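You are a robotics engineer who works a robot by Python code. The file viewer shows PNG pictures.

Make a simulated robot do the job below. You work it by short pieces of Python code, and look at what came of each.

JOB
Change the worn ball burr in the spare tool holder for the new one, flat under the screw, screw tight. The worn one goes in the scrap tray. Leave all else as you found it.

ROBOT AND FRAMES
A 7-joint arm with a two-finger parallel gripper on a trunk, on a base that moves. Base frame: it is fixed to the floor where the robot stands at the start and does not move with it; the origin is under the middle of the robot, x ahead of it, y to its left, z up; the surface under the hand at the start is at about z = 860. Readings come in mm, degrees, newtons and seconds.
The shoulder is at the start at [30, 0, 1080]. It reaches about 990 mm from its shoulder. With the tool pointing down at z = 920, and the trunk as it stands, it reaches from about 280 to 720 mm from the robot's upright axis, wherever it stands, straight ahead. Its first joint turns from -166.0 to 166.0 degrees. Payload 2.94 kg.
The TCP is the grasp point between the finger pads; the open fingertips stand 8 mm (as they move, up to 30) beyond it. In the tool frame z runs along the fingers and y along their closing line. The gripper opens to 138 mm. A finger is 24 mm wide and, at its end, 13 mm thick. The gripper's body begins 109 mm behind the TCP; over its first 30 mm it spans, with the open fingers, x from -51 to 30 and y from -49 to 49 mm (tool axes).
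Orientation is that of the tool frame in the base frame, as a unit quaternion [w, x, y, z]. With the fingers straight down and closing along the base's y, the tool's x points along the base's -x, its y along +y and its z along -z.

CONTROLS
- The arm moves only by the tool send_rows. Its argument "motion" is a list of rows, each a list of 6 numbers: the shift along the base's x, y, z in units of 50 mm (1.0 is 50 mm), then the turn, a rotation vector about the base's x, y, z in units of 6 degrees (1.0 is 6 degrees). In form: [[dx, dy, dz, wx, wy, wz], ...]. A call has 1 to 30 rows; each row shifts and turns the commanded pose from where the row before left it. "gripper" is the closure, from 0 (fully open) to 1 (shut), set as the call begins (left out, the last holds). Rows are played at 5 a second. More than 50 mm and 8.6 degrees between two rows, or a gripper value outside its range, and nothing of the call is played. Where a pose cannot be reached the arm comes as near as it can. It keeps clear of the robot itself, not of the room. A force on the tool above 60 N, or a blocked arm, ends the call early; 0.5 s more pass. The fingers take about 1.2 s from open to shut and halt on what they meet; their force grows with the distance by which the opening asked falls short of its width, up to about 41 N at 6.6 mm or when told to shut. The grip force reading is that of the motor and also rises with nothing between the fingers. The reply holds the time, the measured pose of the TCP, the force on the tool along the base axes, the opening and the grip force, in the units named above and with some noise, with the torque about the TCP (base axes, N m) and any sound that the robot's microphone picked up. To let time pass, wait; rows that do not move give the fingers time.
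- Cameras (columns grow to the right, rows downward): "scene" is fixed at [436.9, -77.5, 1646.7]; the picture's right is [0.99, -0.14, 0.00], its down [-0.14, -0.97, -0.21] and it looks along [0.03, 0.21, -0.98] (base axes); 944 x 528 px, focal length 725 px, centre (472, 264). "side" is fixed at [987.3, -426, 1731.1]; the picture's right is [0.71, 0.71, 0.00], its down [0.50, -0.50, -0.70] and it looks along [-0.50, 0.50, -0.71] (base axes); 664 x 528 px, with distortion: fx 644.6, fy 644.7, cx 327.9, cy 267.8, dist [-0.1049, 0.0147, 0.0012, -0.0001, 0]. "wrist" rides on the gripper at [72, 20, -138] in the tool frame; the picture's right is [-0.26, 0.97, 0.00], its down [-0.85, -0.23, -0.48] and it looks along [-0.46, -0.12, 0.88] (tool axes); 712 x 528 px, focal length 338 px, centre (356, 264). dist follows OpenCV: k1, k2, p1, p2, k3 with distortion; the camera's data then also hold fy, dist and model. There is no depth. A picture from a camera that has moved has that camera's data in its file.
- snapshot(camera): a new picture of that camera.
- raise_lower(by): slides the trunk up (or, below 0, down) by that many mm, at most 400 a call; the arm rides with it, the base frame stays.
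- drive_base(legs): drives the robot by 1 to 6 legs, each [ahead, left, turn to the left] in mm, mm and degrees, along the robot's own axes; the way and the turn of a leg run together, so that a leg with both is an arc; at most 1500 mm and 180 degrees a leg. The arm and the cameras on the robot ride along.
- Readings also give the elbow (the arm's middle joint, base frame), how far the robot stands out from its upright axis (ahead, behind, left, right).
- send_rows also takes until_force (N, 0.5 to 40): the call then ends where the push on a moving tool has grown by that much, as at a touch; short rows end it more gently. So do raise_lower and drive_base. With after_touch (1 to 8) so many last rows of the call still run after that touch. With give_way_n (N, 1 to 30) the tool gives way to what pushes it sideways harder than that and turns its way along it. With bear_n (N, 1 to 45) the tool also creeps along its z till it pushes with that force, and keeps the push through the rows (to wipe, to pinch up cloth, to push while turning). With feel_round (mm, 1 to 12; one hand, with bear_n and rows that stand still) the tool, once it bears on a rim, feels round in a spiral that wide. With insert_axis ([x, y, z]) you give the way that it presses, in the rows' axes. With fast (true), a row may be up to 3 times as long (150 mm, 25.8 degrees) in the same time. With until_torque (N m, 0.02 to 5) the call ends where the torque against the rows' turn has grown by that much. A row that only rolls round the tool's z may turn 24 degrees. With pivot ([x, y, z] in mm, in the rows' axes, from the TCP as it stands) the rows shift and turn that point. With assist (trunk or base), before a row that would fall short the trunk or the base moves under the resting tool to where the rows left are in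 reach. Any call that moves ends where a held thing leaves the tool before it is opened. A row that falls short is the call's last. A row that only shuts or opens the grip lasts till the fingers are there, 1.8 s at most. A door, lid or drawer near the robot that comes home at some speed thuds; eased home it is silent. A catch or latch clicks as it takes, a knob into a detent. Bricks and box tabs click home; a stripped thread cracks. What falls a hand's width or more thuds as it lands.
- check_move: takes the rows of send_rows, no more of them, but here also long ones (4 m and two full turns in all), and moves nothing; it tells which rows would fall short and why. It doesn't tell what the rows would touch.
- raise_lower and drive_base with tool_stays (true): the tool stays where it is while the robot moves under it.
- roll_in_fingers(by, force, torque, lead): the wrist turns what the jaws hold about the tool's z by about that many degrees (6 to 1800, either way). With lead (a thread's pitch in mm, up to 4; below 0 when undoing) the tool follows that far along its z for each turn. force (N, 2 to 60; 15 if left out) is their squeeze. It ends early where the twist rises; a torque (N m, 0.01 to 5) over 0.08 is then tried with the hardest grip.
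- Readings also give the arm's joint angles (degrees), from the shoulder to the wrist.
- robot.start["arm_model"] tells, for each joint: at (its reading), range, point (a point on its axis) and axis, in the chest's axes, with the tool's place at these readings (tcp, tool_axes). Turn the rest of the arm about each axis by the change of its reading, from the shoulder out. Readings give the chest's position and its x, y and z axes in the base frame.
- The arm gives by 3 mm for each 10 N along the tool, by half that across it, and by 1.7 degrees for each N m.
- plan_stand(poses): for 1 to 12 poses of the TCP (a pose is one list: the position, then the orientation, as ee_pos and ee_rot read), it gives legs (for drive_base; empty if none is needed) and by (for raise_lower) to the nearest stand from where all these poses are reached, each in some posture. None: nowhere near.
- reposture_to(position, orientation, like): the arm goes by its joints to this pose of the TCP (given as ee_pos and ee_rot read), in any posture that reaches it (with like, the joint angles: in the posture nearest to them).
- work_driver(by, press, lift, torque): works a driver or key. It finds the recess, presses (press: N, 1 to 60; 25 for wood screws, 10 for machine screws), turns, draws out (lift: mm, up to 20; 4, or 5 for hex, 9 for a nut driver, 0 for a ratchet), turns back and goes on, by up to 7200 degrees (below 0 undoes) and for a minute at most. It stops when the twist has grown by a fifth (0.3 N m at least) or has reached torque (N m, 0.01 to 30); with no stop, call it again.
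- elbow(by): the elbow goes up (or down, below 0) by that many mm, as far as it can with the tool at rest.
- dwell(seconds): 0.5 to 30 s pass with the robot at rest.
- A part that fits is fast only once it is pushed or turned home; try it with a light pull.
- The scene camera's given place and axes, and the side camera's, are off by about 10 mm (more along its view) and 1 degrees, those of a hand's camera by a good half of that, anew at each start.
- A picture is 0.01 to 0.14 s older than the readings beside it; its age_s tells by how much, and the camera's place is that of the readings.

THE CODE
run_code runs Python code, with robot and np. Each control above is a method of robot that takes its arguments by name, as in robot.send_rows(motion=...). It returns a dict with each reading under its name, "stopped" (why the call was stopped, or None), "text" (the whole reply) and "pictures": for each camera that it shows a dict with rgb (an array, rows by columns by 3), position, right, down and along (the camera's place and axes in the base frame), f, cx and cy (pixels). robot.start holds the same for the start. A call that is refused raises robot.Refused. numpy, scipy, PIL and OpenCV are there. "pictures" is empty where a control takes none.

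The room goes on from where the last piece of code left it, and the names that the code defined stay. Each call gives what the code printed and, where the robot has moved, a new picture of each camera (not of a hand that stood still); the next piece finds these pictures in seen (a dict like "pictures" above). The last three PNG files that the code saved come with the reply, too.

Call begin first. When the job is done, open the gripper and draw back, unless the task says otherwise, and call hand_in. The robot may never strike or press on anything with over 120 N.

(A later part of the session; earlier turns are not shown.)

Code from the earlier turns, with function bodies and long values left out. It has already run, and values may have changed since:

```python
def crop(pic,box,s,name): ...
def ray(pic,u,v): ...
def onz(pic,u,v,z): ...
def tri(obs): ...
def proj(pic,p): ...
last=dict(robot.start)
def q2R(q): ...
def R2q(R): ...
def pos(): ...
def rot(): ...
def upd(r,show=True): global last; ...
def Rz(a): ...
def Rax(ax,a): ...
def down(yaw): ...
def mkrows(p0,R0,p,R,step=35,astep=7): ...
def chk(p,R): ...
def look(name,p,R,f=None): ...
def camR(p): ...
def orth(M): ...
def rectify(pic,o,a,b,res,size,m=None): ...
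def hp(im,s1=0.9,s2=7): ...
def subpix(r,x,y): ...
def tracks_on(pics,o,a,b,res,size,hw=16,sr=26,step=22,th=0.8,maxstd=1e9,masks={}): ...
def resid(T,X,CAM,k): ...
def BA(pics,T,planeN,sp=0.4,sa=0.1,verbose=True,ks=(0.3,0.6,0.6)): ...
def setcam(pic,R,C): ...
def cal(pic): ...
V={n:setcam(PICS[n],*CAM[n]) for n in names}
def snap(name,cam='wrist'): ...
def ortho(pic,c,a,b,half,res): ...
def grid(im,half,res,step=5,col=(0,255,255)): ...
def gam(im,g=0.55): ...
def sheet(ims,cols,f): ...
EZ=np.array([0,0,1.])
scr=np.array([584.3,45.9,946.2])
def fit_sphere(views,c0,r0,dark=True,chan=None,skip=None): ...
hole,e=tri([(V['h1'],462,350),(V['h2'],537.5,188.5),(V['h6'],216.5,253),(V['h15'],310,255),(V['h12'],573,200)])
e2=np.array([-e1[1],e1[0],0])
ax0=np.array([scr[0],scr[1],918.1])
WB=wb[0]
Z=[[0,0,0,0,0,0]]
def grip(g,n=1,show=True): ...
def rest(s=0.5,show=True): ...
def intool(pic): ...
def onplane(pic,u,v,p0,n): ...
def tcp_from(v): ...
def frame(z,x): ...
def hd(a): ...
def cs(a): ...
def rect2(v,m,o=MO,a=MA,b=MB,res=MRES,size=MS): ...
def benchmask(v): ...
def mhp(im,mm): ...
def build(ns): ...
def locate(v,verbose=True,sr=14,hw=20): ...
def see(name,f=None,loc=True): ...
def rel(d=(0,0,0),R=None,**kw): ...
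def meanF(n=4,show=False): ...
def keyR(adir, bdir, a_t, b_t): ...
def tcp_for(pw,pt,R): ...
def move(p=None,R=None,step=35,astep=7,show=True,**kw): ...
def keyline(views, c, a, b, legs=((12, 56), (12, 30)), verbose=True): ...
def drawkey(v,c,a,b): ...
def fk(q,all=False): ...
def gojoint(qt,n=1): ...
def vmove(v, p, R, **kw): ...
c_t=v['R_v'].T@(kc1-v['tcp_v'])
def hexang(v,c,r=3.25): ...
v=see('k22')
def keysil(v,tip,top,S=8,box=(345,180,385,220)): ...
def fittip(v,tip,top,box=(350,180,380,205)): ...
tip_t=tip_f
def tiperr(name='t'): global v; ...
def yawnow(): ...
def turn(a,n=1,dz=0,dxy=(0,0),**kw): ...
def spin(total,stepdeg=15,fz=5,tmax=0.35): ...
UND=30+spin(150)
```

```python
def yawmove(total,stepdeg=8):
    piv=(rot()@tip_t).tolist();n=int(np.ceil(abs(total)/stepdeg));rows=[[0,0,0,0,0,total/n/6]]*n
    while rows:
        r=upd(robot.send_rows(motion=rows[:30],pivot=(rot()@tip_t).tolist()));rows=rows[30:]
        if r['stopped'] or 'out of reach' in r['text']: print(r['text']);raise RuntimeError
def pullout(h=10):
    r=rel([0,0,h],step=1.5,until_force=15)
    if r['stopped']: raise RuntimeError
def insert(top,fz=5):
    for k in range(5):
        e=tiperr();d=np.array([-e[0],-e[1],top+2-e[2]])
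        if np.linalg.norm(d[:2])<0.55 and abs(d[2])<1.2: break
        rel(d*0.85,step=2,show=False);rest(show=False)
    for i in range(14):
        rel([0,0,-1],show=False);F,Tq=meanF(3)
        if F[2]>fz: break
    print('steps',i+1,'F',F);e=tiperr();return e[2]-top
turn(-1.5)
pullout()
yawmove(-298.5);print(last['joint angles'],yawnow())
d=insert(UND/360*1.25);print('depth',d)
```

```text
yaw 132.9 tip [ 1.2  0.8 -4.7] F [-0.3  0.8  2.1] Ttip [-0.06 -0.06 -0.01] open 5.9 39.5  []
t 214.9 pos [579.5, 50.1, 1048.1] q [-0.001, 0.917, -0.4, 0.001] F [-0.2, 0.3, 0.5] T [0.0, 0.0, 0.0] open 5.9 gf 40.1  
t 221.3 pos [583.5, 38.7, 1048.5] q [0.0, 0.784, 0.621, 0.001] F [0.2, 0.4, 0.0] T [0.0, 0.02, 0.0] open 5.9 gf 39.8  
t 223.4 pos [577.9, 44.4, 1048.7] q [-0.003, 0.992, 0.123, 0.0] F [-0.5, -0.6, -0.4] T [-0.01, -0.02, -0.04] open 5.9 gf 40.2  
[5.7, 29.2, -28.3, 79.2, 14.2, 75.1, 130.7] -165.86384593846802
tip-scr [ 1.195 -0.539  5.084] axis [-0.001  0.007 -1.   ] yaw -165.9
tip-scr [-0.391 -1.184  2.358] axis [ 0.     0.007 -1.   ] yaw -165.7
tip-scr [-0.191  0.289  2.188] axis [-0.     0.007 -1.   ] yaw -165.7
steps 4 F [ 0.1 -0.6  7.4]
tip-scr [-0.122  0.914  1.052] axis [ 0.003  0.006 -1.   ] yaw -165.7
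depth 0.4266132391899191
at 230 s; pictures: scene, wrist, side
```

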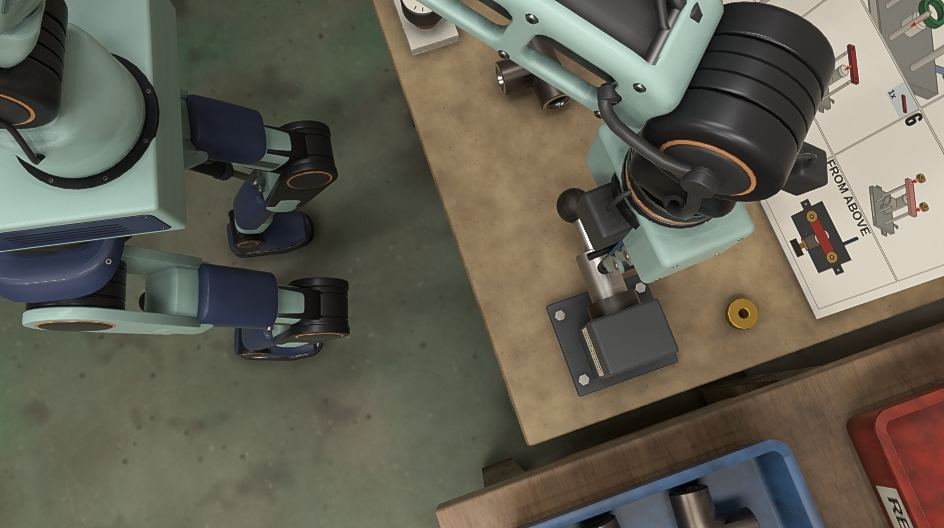

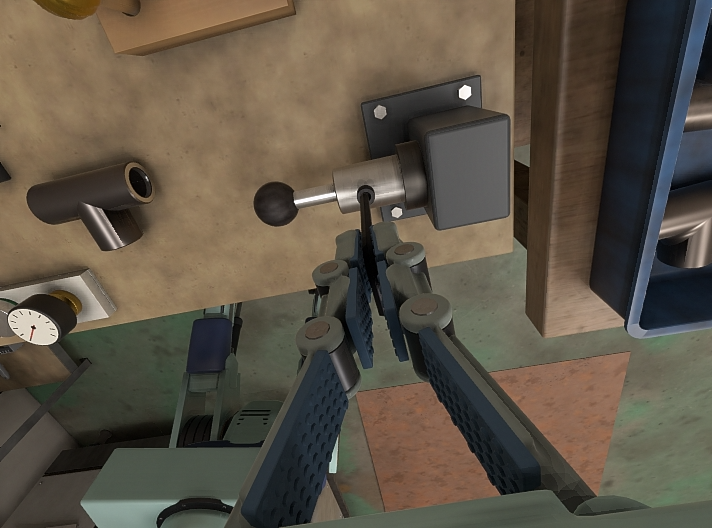

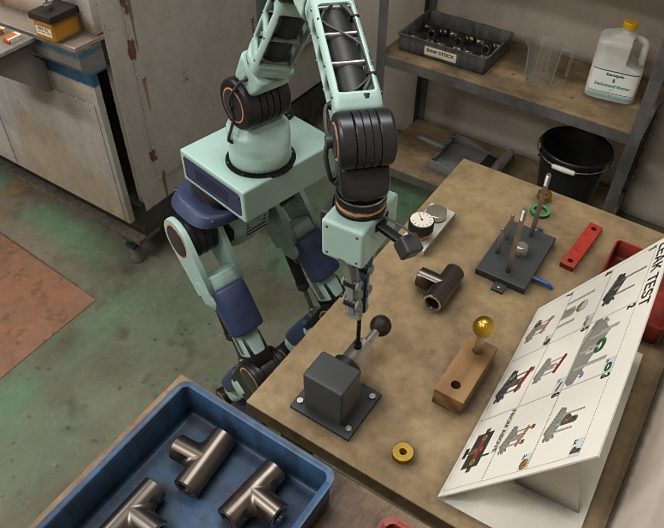

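```python
def insert(top,fz=5):
    for att in range(5):
        for k in range(6):
            e=tiperr();d=np.array([-e[0],-e[1],top+1.0-e[2]])
            if np.linalg.norm(d[:2])<0.45 and abs(d[2])<1.0: break
            rel(d*0.8,step=2,show=False);rest(show=False)
        for i in range(14):
            rel([0,0,-1],show=False);F,Tq=meanF(3)
            if F[2]>fz: break
        print('steps',i+1,'F',F);e=tiperr()
        if e[2]-top<-3: break
        if np.linalg.norm(e[:2])<0.45:
            print('centred but blocked');break
        rel([0,0,2],show=False)
    return e[2]-top
rel([0,0,2.2],show=False)
d=insert(UND/360*1.25);print('depth',d)
crop(v,(320,160,420,260),9,'a.png')
```

```text
tip-scr [-0.084  0.903  1.012] axis [-0.001  0.007 -1.   ] yaw -165.7
tip-scr [ 0.03  -0.034  0.996] axis [-0.     0.007 -1.   ] yaw -165.7
steps 5 F [-0.3  0.4  7.9]
tip-scr [ 0.329 -0.167  0.277] axis [ 0.005  0.007 -1.   ] yaw -165.8
centred but blocked
depth -0.34777220138425946
at 237 s; pictures: scene, wrist, side, a.png
```

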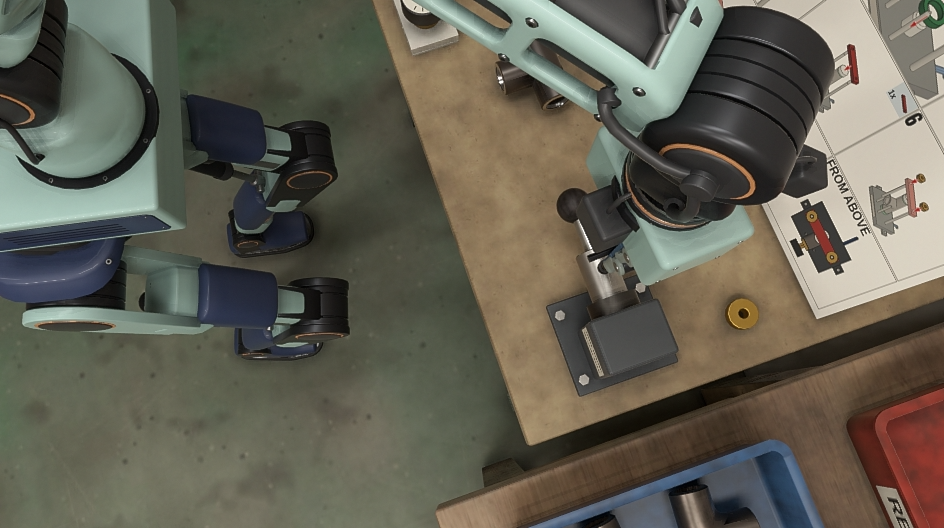

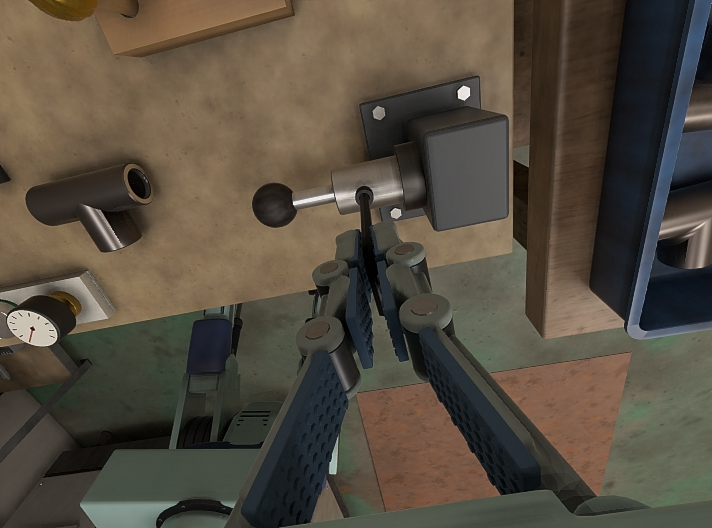

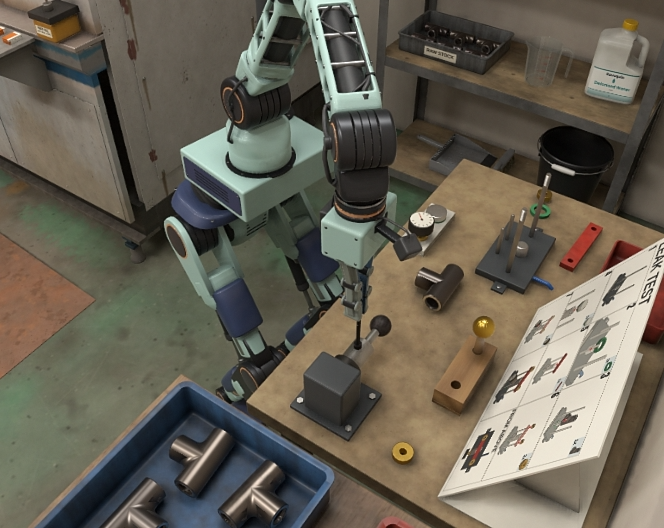

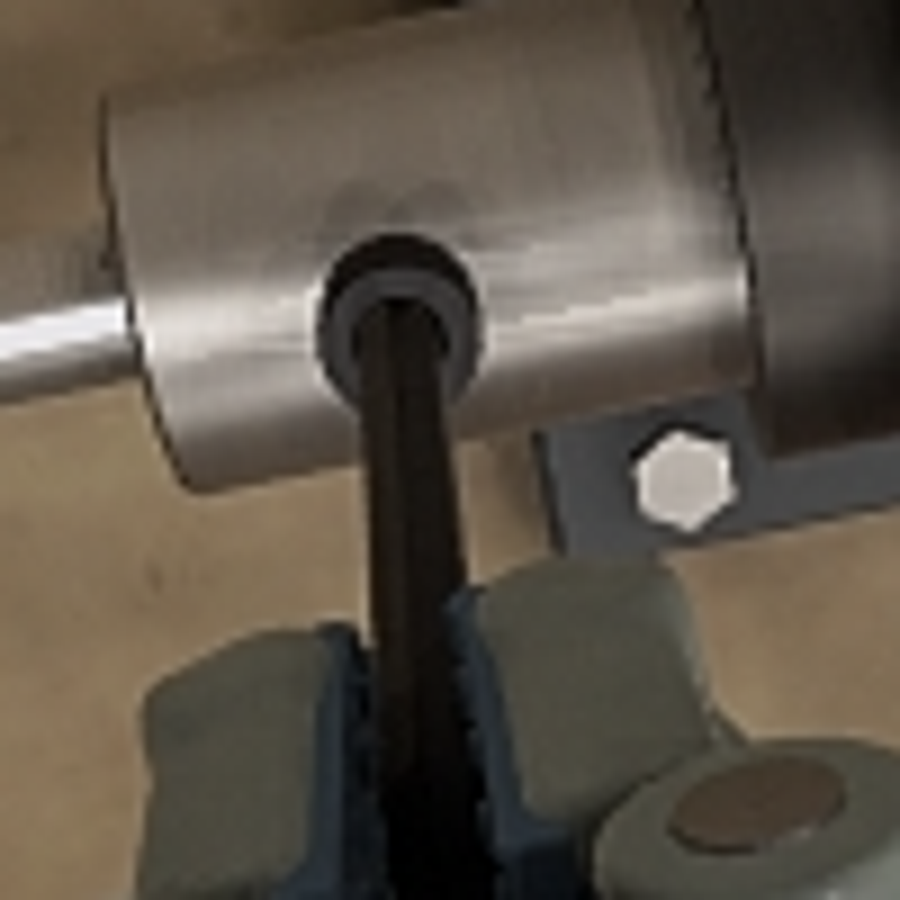

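```python
for i in range(4):
    F,Tt=turn(-2)
    if F[2]<3.5: break
for i in range(8):
    if F[2]>5: break
    rel([0,0,-1],show=False);F,Tq=meanF(3)
print(F);e=tiperr()
```

```text
yaw -167.7 tip [ 1.   1.9 -2.1] F [0.4 0.1 0.9] Ttip [-0.01 -0.11 -0.01] open 5.9 40.3  []
[0.9 0.5 6.8]
tip-scr [ 0.328 -0.141 -3.796] axis [ 0.     0.008 -1.   ] yaw -167.9
at 242 s; pictures: scene, wrist, side
```

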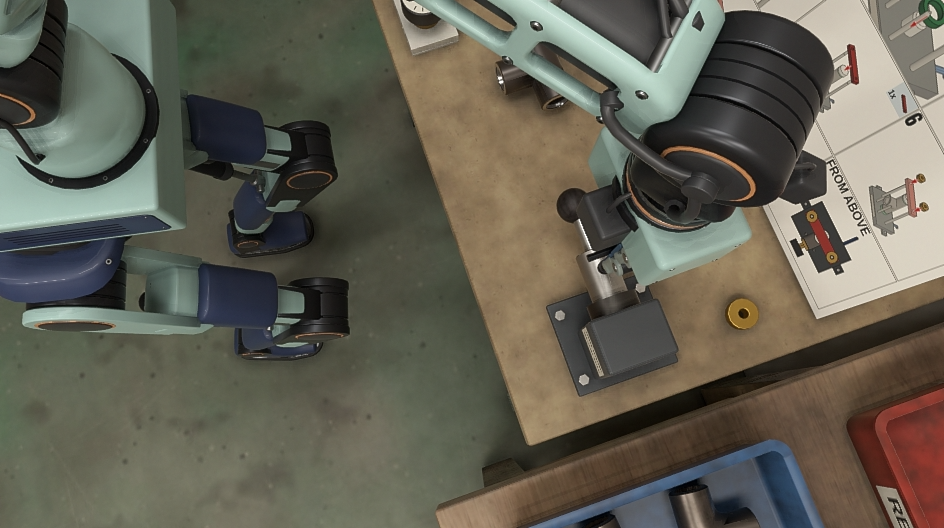

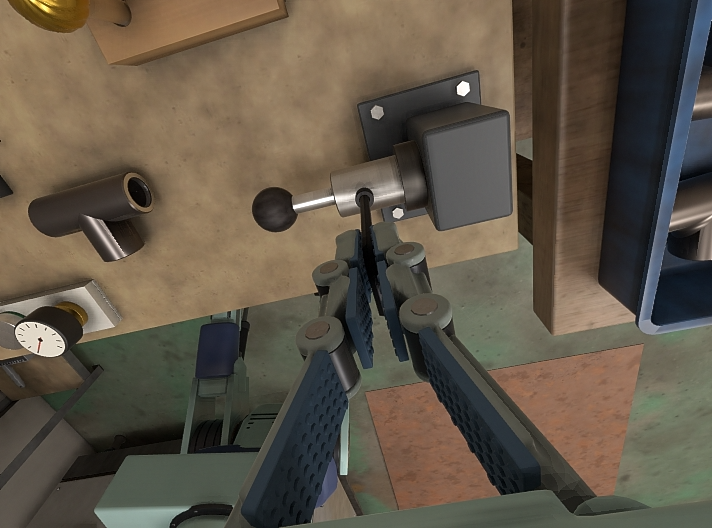

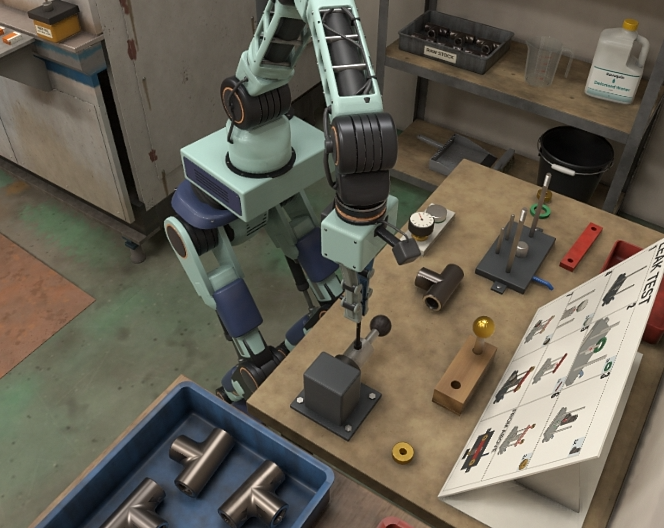

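```python
UND+=spin(302,stepdeg=20)-2;print(UND);e=tiperr()
turn(-3)
pullout()
yawmove(-300);print(last['joint angles'],yawnow())
d=insert(UND/360*1.25);print('depth',d)
```

```text
yaw -148.3 tip [ 0.1  1.2 -3.4] F [-2.   0.2  5.7] Ttip [ 0.02 -0.04 -0.04] open 5.9 40.0  []
yaw -128.0 tip [-0.1  1.2 -4.4] F [-0.9  0.   6.1] Ttip [ 0.03 -0.   -0.09] open 5.9 39.9  []
yaw -108.2 tip [-1.   1.2 -3.9] F [ 0.3 -0.1  6.6] Ttip [-0.07  0.02 -0.09] open 5.9 39.7  []
yaw -88.2 tip [ 0.4  0.7 -2.8] F [-1.6  1.1  4.4] Ttip [-0.12 -0.05 -0.1 ] open 5.9 40.0  []
yaw -68.2 tip [-1.5  1.2 -3.1] F [ 0.3 -0.4  4.7] Ttip [ 0.08 -0.02 -0.06] open 5.9 39.9  []
yaw -48.2 tip [-1.6  1.1 -3.3] F [ 0.2 -1.7  5.3] Ttip [ 0.11 -0.01 -0.07] open 5.9 40.4  []
yaw -28.1 tip [-0.4  0.9 -3. ] F [ 1.8 -1.5  4.2] Ttip [ 0.02  0.08 -0.07] open 5.9 40.0  []
yaw -8.4 tip [-0.8 -0.1 -4.1] F [ 0.2 -1.5  4.5] Ttip [ 0.08 -0.   -0.08] open 5.9 39.8  []
yaw 11.9 tip [-0.3  0.4 -2.6] F [ 0.  -1.2  3.5] Ttip [ 0.07 -0.01 -0.04] open 5.9 39.7  []
yaw 31.9 tip [-0.4  0.1 -3.7] F [0.8 0.5 6. ] Ttip [ 0.02  0.04 -0.08] open 5.9 40.6  []
yaw 51.8 tip [-1.1  0.9 -3.5] F [ 0.9 -1.   4. ] Ttip [ 0.06  0.05 -0.1 ] open 5.9 40.0  []
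yaw 71.9 tip [-0.  -0.4 -1.6] F [1.2 2.1 3.3] Ttip [-0.05  0.04 -0.06] open 5.9 40.5  []
yaw 92.1 tip [-0.   0.6 -2.4] F [2.  1.4 7. ] Ttip [-0.01  0.05 -0.07] open 5.9 39.7  []
yaw 111.9 tip [-1.3  0.2 -3.2] F [-1.1  0.6  7.3] Ttip [-0.01 -0.04 -0.07] open 5.9 40.1  []
yaw 131.9 tip [ 0.4  0.3 -2.7] F [1.2 1.2 4.8] Ttip [-0.08  0.12 -0.1 ] open 5.9 39.8  []
yaw 133.8 tip [ 0.4  0.4 -2.7] F [0.  1.  4.9] Ttip [-0.04  0.07 -0.06] open 5.9 40.3  []
480
tip-scr [-0.048 -0.518 -2.78 ] axis [ 0.005  0.007 -1.   ] yaw 133.7
yaw 131.3 tip [ 0.2  0.5 -2.7] F [0.6 0.3 3.8] Ttip [0.06 0.09 0.03] open 5.9 39.8  []
t 268.8 pos [580.2, 49.9, 1046.8] q [-0.003, 0.911, -0.412, 0.002] F [0.3, -0.4, -0.3] T [0.0, 0.01, -0.01] open 5.9 gf 39.7  
t 275.2 pos [584.1, 40.3, 1049.5] q [-0.001, 0.797, 0.604, 0.001] F [0.8, -1.2, 0.3] T [0.01, 0.02, -0.01] open 5.9 gf 40.0  
t 277.2 pos [578.2, 44.5, 1048.1] q [-0.002, 0.995, 0.099, 0.001] F [0.6, 0.3, 0.2] T [-0.01, 0.0, 0.0] open 5.9 gf 40.2  
[6.2, 29.0, -27.5, 79.7, 13.7, 74.6, 133.9] -168.63608872319966
tip-scr [ 0.727 -1.135  4.058] axis [ 0.002  0.007 -1.   ] yaw -168.6
tip-scr [ 0.43  -0.866  4.047] axis [ 0.002  0.006 -1.   ] yaw -168.6
tip-scr [-1.131  0.421  2.136] axis [ 0.001  0.006 -1.   ] yaw -168.6
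tip-scr [0.483 0.183 2.053] axis [ 0.002  0.006 -1.   ] yaw -168.6
tip-scr [-0.642 -0.658  2.992] axis [ 0.001  0.006 -1.   ] yaw -168.6
tip-scr [ 0.832 -0.51   2.928] axis [ 0.001  0.006 -1.   ] yaw -168.6
steps 4 F [ 0.3 -1.3  5.3]
tip-scr [-0.113  0.598  2.039] axis [ 0.005  0.006 -1.   ] yaw -168.6
tip-scr [-0.078  0.605  2.029] axis [ 0.005  0.006 -1.   ] yaw -168.6
tip-scr [0.156 0.614 2.036] axis [ 0.     0.006 -1.   ] yaw -168.6
tip-scr [0.202 0.599 2.027] axis [ 0.001  0.007 -1.   ] yaw -168.6
tip-scr [0.154 0.345 2.083] axis [ 0.002  0.006 -1.   ] yaw -168.6
steps 8 F [1.1 1.  6. ]
tip-scr [ 0.388 -0.153 -2.746] axis [ 0.008  0.009 -1.   ] yaw -168.5
depth -4.412393270778617
at 300 s; pictures: scene, wrist, side
```

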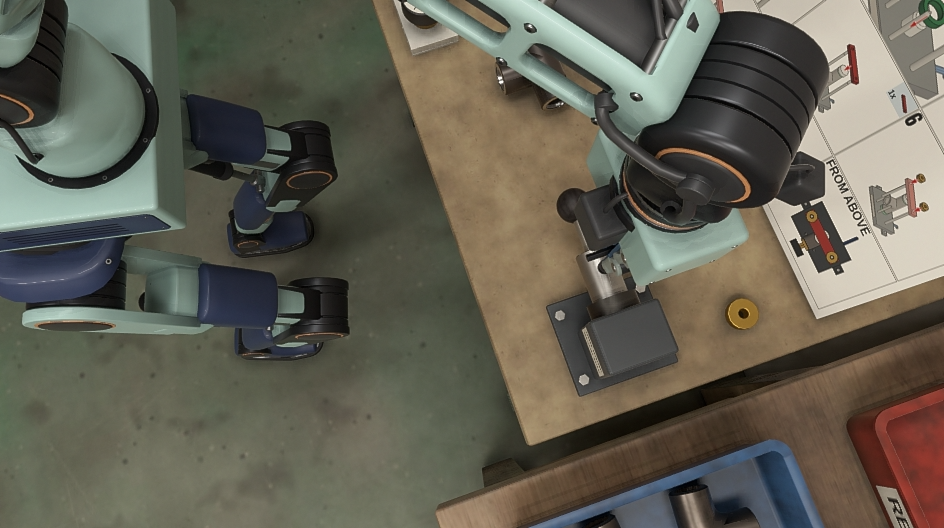

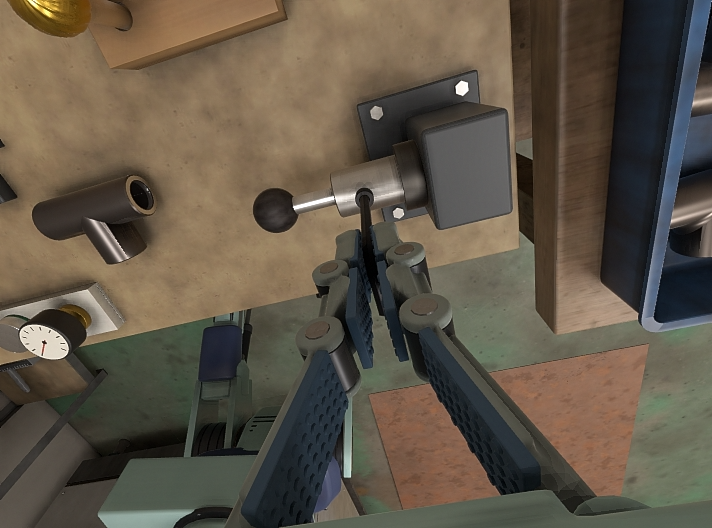

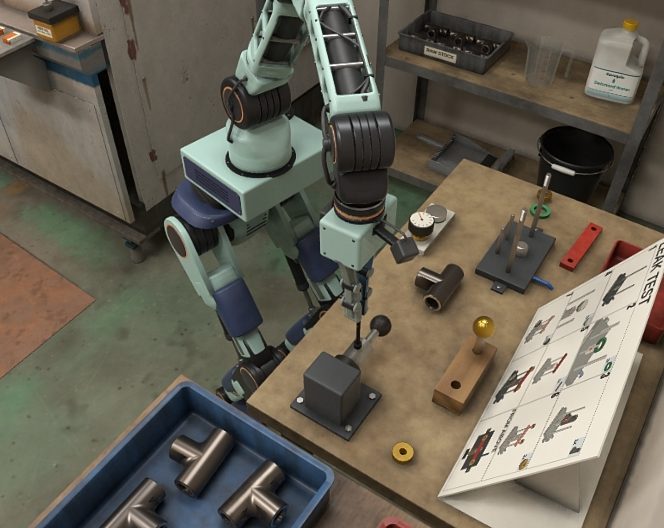

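```python
UND+=spin(302,stepdeg=20)-2;print(UND);e=tiperr()
turn(-3);YAW_OUT=yawnow()
pullout(12)
rel([0,0,35],step=15)
yawmove(-210);print(last['joint angles'],yawnow())
v=see('k23');tip_f=fittip(v,tip_t,np.array([c_t[0],0,16]))
```

```text
yaw -149.0 tip [ 0.4  1.5 -1.4] F [3.3 2.2 5.7] Ttip [-0.09  0.18 -0.07] open 5.9 39.5  []
yaw -129.1 tip [ 0.8  1.  -3. ] F [ 0.6 -0.8  3.6] Ttip [ 0.1  -0.01 -0.09] open 5.9 39.6  []
yaw -109.0 tip [-1.   0.7 -1.7] F [-0.6  0.3  6.4] Ttip [-0.04 -0.1  -0.04] open 5.9 40.1  []
yaw -89.0 tip [-0.4  1.3 -1.8] F [0.  0.1 6.5] Ttip [ 0.01  0.03 -0.06] open 5.9 39.7  []
yaw -69.1 tip [-1.7  0.2 -2.5] F [-0.9  1.5  4.9] Ttip [-0.07 -0.01 -0.06] open 5.9 40.2  []
yaw -49.0 tip [-0.4  0.8 -2.7] F [-1.2  0.9  3.9] Ttip [-0.05 -0.08 -0.11] open 5.9 40.3  []
yaw -29.1 tip [-0.6  0.7 -2.4] F [ 1.3 -1.9  5.8] Ttip [ 0.18  0.03 -0.09] open 5.9 39.9  []
yaw -9.2 tip [-0.9  0.8 -2.4] F [0.1 0.2 4.1] Ttip [-0.05 -0.05 -0.08] open 5.9 39.7  []
yaw 11.0 tip [-1.6  0.  -3. ] F [-0.8  1.2  4.6] Ttip [ 0.   -0.01 -0.09] open 5.9 39.6  []
yaw 31.1 tip [ 0.2  0.2 -2.7] F [-0.3  0.2  4.9] Ttip [-0.08 -0.03 -0.08] open 5.9 39.6  []
yaw 50.8 tip [-0.7  0.1 -2.9] F [ 0.7 -3.   5.4] Ttip [ 0.18  0.03 -0.13] open 5.9 39.7  []
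yaw 71.0 tip [ 0.3 -0.1 -1.8] F [ 1.  -1.   5.4] Ttip [ 0.09  0.08 -0.1 ] open 5.9 40.1  []
yaw 91.1 tip [-0.7 -1.7 -2.3] F [ 0.7 -0.4  4.9] Ttip [ 0.06  0.06 -0.06] open 5.9 40.1  []
yaw 111.3 tip [ 0.9  0.7 -1.8] F [-0.3 -0.8  4.9] Ttip [ 0.07 -0.06 -0.09] open 5.9 40.1  []
yaw 131.0 tip [ 0.6 -0.6 -1.5] F [0.7 0.  6.3] Ttip [-0.01  0.09 -0.11] open 5.9 39.6  []
yaw 133.1 tip [ 0.8 -0.5 -1.5] F [ 0.5 -0.3  3.9] Ttip [ 0.03 -0.02 -0.04] open 5.9 39.5  []
780
tip-scr [-0.135 -0.466 -1.741] axis [ 0.005  0.    -1.   ] yaw 133.1
yaw 130.1 tip [ 0.7 -0.6 -1.5] F [-0.1  0.2  3.4] Ttip [ 0.01 -0.08  0.03] open 5.9 40.5  []
t 327.1 pos [579.7, 50.7, 1050.7] q [0.0, 0.907, -0.422, 0.001] F [-0.1, -0.4, -0.5] T [0.02, 0.02, 0.0] open 5.9 gf 40.7  
t 328.2 pos [580.1, 52.1, 1087.7] q [0.0, 0.907, -0.422, 0.001] F [0.5, 0.2, -1.1] T [-0.02, 0.0, 0.0] open 5.9 gf 39.6  
t 333.9 pos [586.7, 42.4, 1085.8] q [0.0, 0.641, 0.768, 0.001] F [-0.4, -0.2, -0.7] T [0.02, 0.02, -0.03] open 5.9 gf 39.6  
[18.5, 27.5, -9.3, 72.4, 4.3, 80.4, 51.7] -79.69908651993681
locate n 151 shift [-0.34  -0.612  0.526  0.099  0.002  0.179] err 0.04 tcp [ 586.567   40.629 1086.221] ee-tcp [ 0.133  1.771 -0.421]
tipfit [-0.395 -0.9   -0.45 ]
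at 334 s; pictures: scene, wrist, side
```

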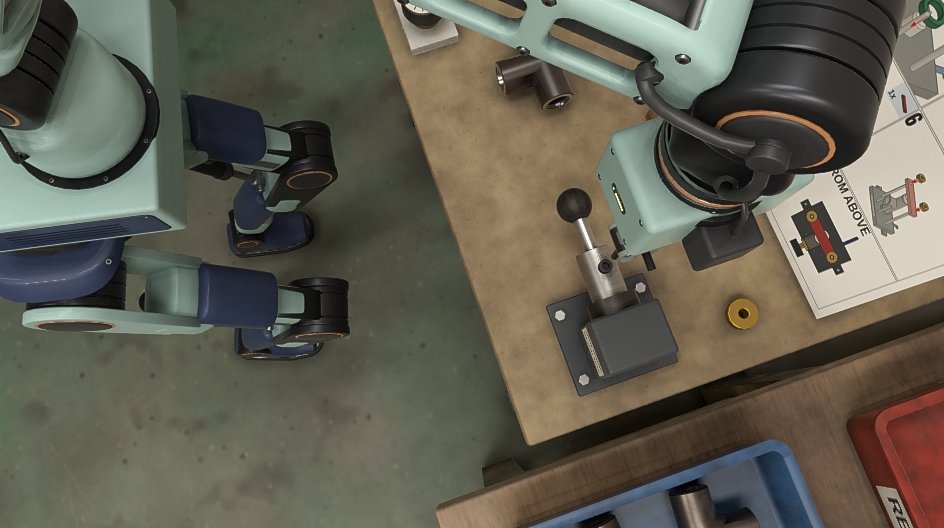

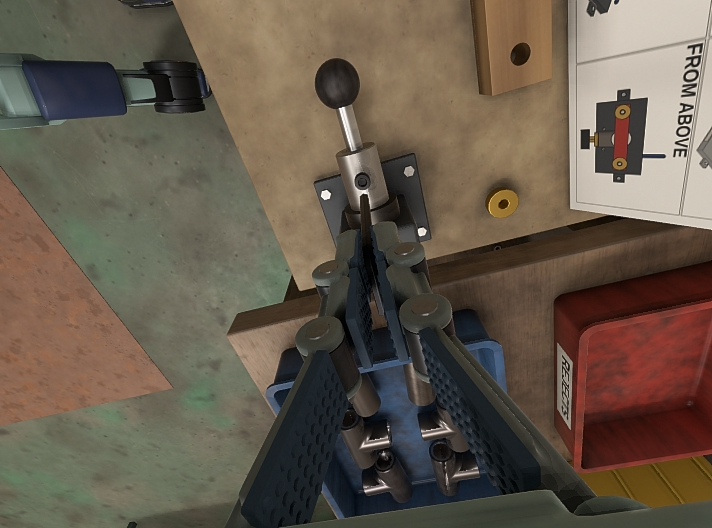

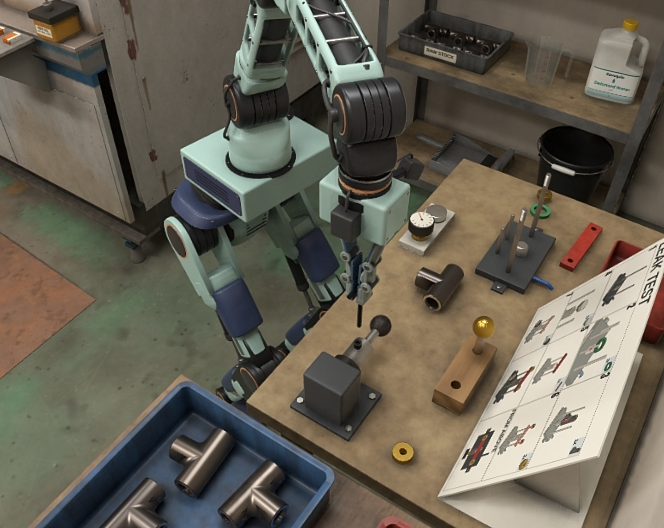

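```python
def park(bang):
    global v
    Rv=frame(-EZ,-hd(bang))
    move(tcp_for(hole+[0,0,85],tip_t,Rv),Rv,step=25)
    move(tcp_for(hole+[0,0,8],tip_t,Rv),Rv,step=15);rest(show=False)
    v=see('p1');e=v['tcp_v']+v['R_v']@tip_t-hole;print('tip-hole',e)
    rel([-e[0],-e[1],-20],step=3,until_force=4)
    if last['stopped']: raise RuntimeError
    al=-EZ*cs(13)[0]-hd(bang)*cs(13)[1];Rl=frame(al,-hd(bang))
    move(tcp_for(hole+[0,0,-14],tip_t-[0,0,12],Rv),Rv,step=3,until_force=4)
    move(tcp_for(hole+[0,0,-15.5],tip_t-[0,0,12],Rl),Rl,step=3,astep=2,until_force=4)
    print('tip',pos()+rot()@tip_t-hole,meanF())
    grip(0.92,2);grip(0.84,3)
    rel(-45*rot()[:,2],step=8)
    v=see('p2')
print(proj(v,hole))
park(-79)
crop(v,(240,130,520,380),4,'a.png')
```

```text
[520.091  53.589]
t 335.8 pos [723.1, 119.2, 1077.5] q [-0.001, 0.637, 0.771, -0.003] F [0.2, -0.4, 0.0] T [0.01, 0.02, 0.03] open 5.9 gf 39.8  
t 337.4 pos [719.6, 119.6, 1002.9] q [0.003, 0.637, 0.771, 0.001] F [0.0, 1.0, -0.2] T [-0.01, -0.03, 0.01] open 5.9 gf 40.0  
locate n 146 shift [-1.015 -0.265  0.024  0.1    0.018 -0.096] err 0.04 tcp [ 720.825  119.238 1002.498] ee-tcp [-0.525 -0.238 -0.698]
tip-hole [-1.496 -1.217  9.8  ]
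t 339.6 pos [724.4, 121.6, 980.7] q [0.003, 0.637, 0.771, 0.0] F [-0.1, 0.5, -0.2] T [0.01, 0.03, -0.02] open 5.9 gf 40.3  
t 341.3 pos [720.2, 118.9, 967.8] q [-0.005, 0.637, 0.771, 0.001] F [-0.1, 0.2, -0.4] T [0.01, -0.02, -0.02] open 5.9 gf 39.8  
t 343.0 pos [727.1, 102.0, 962.3] q [-0.086, 0.629, 0.769, 0.075] F [-0.8, 1.0, 0.5] T [0.08, 0.02, -0.01] open 5.9 gf 39.8  
tip [  0.694   3.311 -26.557] (array([-1.8,  0.4, -0.6]), array([ 0.02,  0.01, -0.01]))
t 344.7 pos [726.6, 101.9, 962.0] q [-0.083, 0.631, 0.768, 0.074] F [0.1, -0.2, -0.5] T [-0.02, 0.02, -0.02] open 11.3 gf 0.0  
t 345.7 pos [726.5, 102.1, 961.6] q [-0.086, 0.63, 0.769, 0.072] F [-0.2, 0.4, 0.1] T [-0.01, -0.01, -0.02] open 22.0 gf 0.0  
t 348.6 pos [726.1, 92.5, 1004.4] q [-0.086, 0.63, 0.769, 0.072] F [0.1, 0.8, 0.3] T [-0.02, -0.01, 0.0] open 22.0 gf 0.1  
locate n 157 shift [-0.346  0.149  0.705 -0.087  0.008 -0.126] err 0.04 tcp [ 726.634   91.319 1004.27 ] ee-tcp [-0.534  1.181  0.13 ]
at 349 s; pictures: scene, wrist, side, a.png
```

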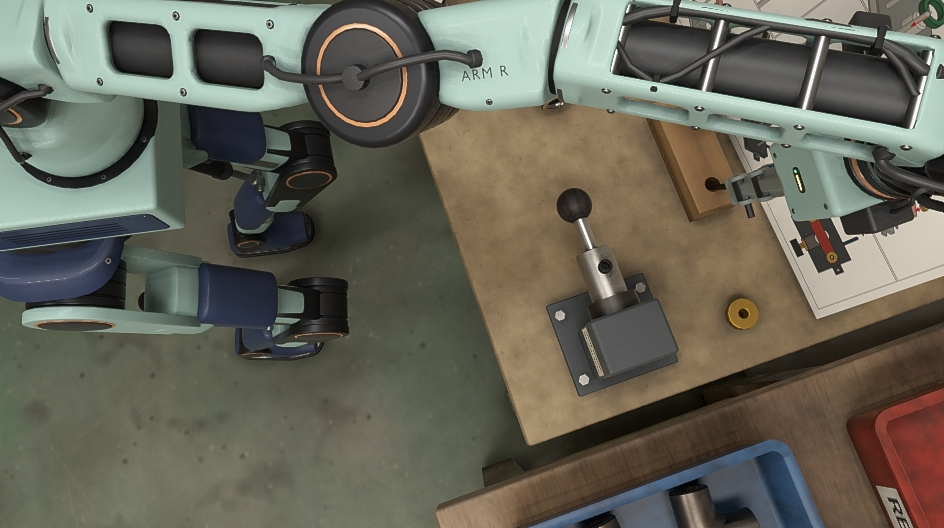

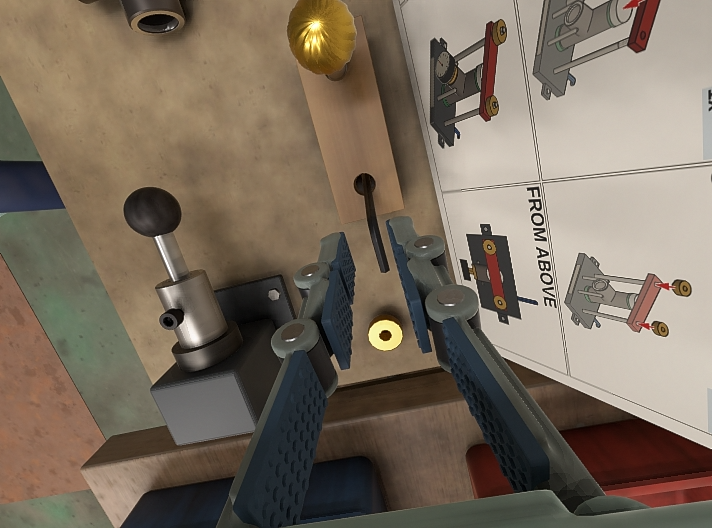

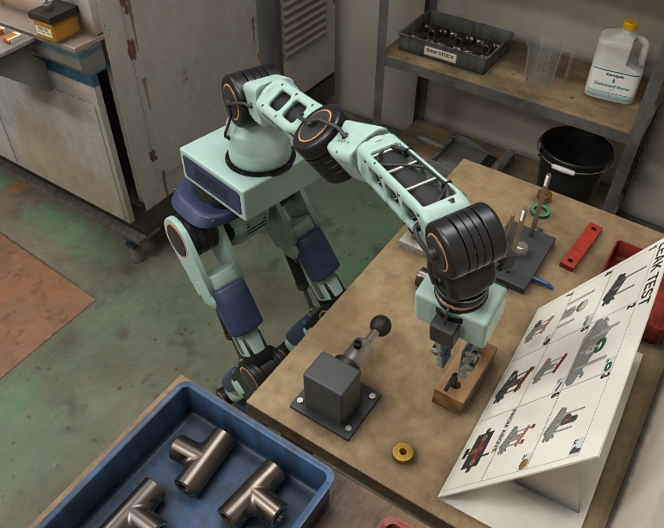

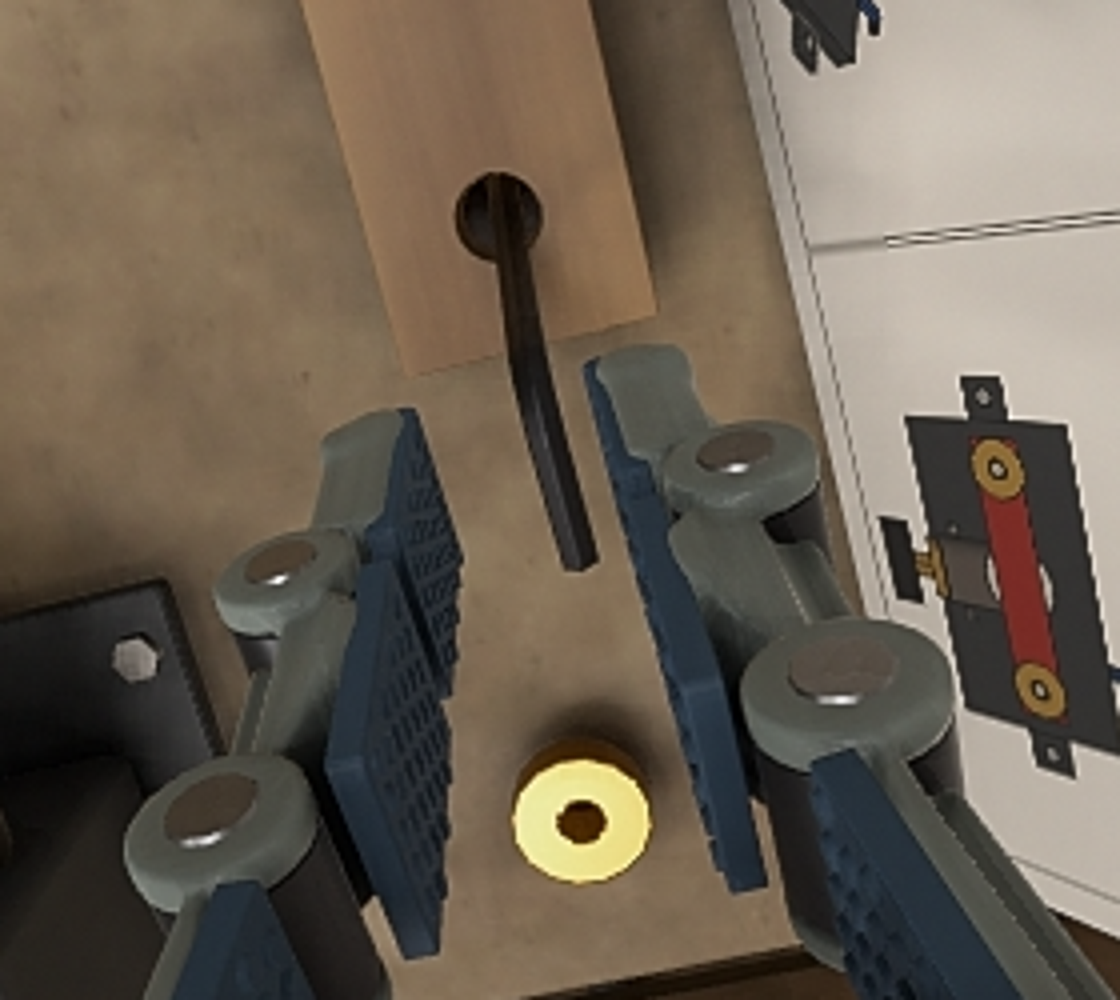

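```python
print(last['joint angles'],last['elbow'])
rel([0,0,40])
move([620,110,1060],down(-30))
upd(robot.elbow(by=150));print(last['joint angles'],last['elbow'])
Rw=down(101.06);gs=ax0+38.7*e2
grip(0.72,2)
move(gs+[0,0,90],Rw);print(last['joint angles'],last['elbow'])
move(gs+[0,0,52],Rw,step=15);rest(show=False)
v=see('b1')
print('shank pt in tool',v['R_v'].T@(gs-v['tcp_v']))
print(fit_sphere([V['b1'],V['p2'],V['k23']],WB,17.7))
crop(v,(220,60,540,330),4,'a.png')
```

```text
[14.6, 71.4, -56.6, 12.4, 64.7, 108.7, 55.9] [420.0, 153.4, 1178.6]
t 350.1 pos [725.9, 92.3, 1004.3] q [-0.085, 0.63, 0.769, 0.073] F [0.8, -0.2, 0.0] T [0.01, 0.03, 0.01] open 22.0 gf 0.1  
SHORT 40.100997493828146 0.16198306190978387 time: 350.1
ee_pos: [725.9, 92.3, 1004.3]
ee_rot: [-0.085, 0.63, 0.769, 0.073]
wrist_force: [0.8, -0.2, 0.0]
ft_torque: [0.01, 0.03, 0.01]
opening: 22.0
gripper_force: 0.1
joint angles: [12.7, 70.6, -58.2, 16.6, 65.2, 107.8, 53.7]
elbow: [421.8, 165.8, 1187.5]
out of reach, approached as far as the arm can: row 1 (row 1: the arm is stretched; short by 19.0 mm and 0.0 degrees)
joints allow a turn about the tool's z of: [120.0, -230.0]
trunk travel left (down, up): [-306.0, 148.0]
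robot x, y, heading: [64.4, 275.0, -0.6]
stands out: [726.0, 283.0, 283.0, 287.0]
chest position: [60.7, 274.4, 1085.7]
chest axes: [[1.0, -0.0092, 0.0], [0.0092, 1.0, 0.0], [0.0, 0.0, 1.0]]
Traceback (most recent call last):
  File "code54", line 3, in <module>
    rel([0,0,40])
    ~~~^^^^^^^^^^
  File "code25", line 3, in rel
    return move(pos()+np.array(d,float),rot() if R is None else R@rot(),**kw)
  File "code35", line 11, in move
    print('SHORT',ep,ea,r['text']); raise RuntimeError('fell short')
                                    ^^^^^^^^^^^^^^^^^^^^^^^^^^^^^^^^
RuntimeError: fell short
at 350 s; pictures: scene, wrist, side
```

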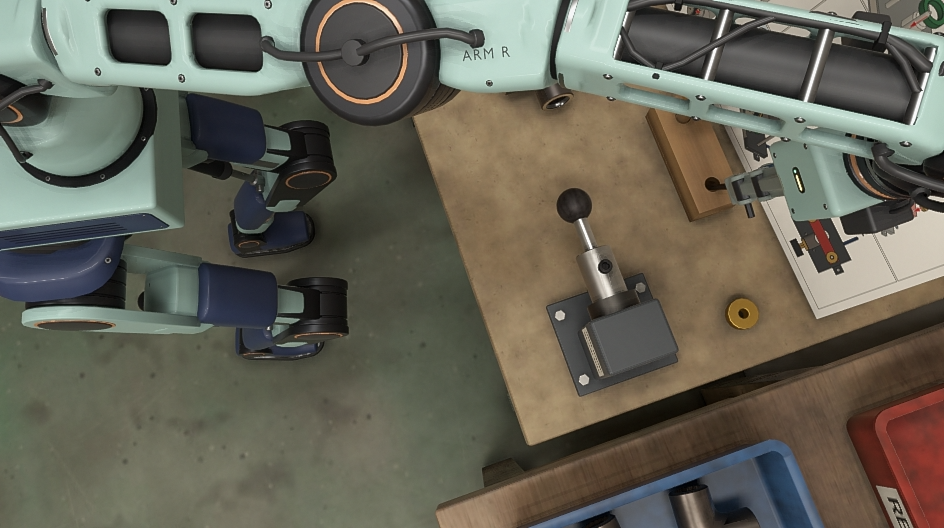

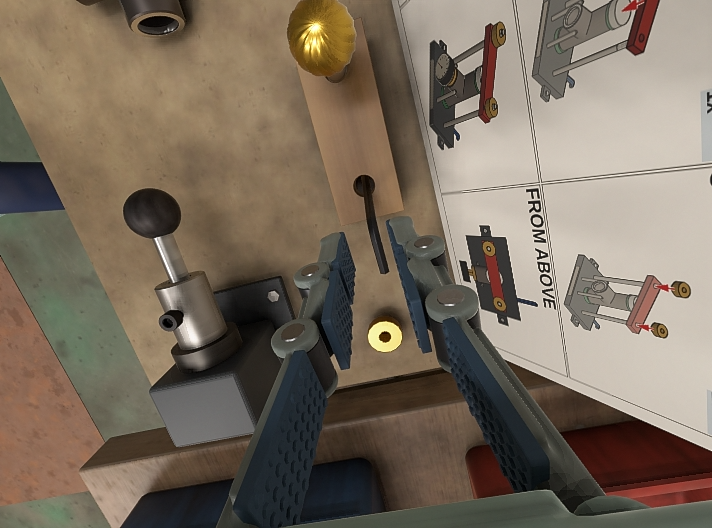

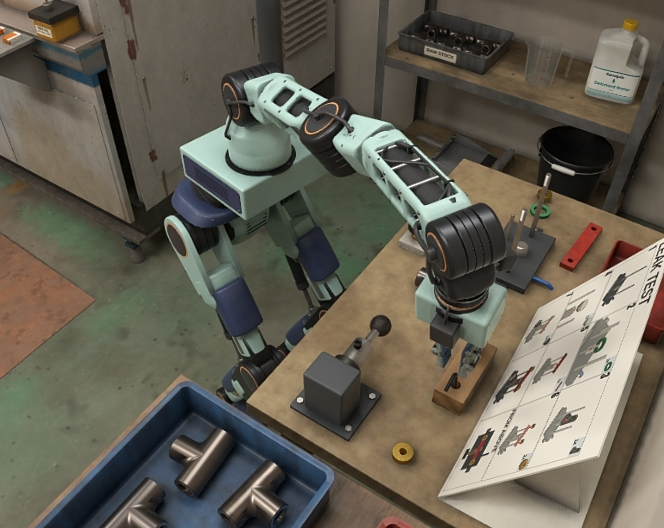

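```python
move([680,100,1025],down(-70),step=15,astep=4);print(last['joint angles'],last['elbow'])
move([620,110,1060],down(-30))
upd(robot.elbow(by=150));print(last['joint angles'],last['elbow'])
Rw=down(101.06);gs=ax0+38.7*e2
grip(0.72,2)
move(gs+[0,0,90],Rw);print(last['joint angles'],last['elbow'])
move(gs+[0,0,52],Rw,step=15);rest(show=False)
v=see('b1')
print('shank pt in tool',v['R_v'].T@(gs-v['tcp_v']))
print(fit_sphere([V['b1'],V['p2'],V['k23']],WB,17.7))
crop(v,(220,60,540,330),4,'a.png')
```

```text
t 351.5 pos [682.2, 102.4, 1027.4] q [0.001, 0.576, 0.818, -0.001] F [0.4, 0.5, -0.1] T [-0.02, 0.01, 0.02] open 22.0 gf 0.0  
[-13.6, 57.5, -70.3, 59.8, 52.7, 91.2, 28.9] [400.2, 315.4, 1268.6]
t 353.2 pos [620.7, 110.0, 1059.1] q [0.0, 0.254, 0.967, 0.003] F [-0.4, -0.3, -1.1] T [-0.01, -0.03, 0.04] open 22.0 gf 0.1  
t 354.6 pos [620.8, 110.1, 1059.4] q [0.0, 0.257, 0.966, 0.002] F [-0.3, 0.1, -0.8] T [-0.02, 0.0, -0.02] open 22.0 gf 0.1  
[-4.7, 32.8, -34.2, 74.9, 18.4, 77.9, 0.1] [310.5, 269.6, 1373.8]
t 355.3 pos [620.6, 109.9, 1059.4] q [0.0, 0.257, 0.966, 0.002] F [0.6, 0.2, 0.0] T [0.01, -0.03, -0.02] open 39.3 gf 0.1  
t 359.6 pos [576.4, 80.2, 1007.5] q [-0.002, 0.773, -0.634, -0.001] F [-0.3, 0.3, 0.9] T [0.0, 0.02, -0.04] open 38.9 gf 0.1  
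[16.4, 26.3, -6.7, 88.4, 3.5, 65.5, -125.7] [269.1, 213.0, 1393.7]
t 360.6 pos [574.3, 85.4, 970.0] q [0.003, 0.77, -0.638, 0.001] F [-0.5, -0.5, 0.3] T [0.01, -0.02, 0.01] open 39.1 gf 0.1  
locate n 157 shift [-0.096  0.659  0.074  0.086 -0.102 -0.113] err 0.05 tcp [574.727  84.248 969.443] ee-tcp [-0.327  0.752  0.557]
shank pt in tool [ 0.665 -2.16  51.34 ]
(array([570.42 , 116.817, 918.213]), np.float64(17.711494593280683), np.float64(0.06683595076722071), 105)
at 361 s; pictures: scene, wrist, side, a.png
```

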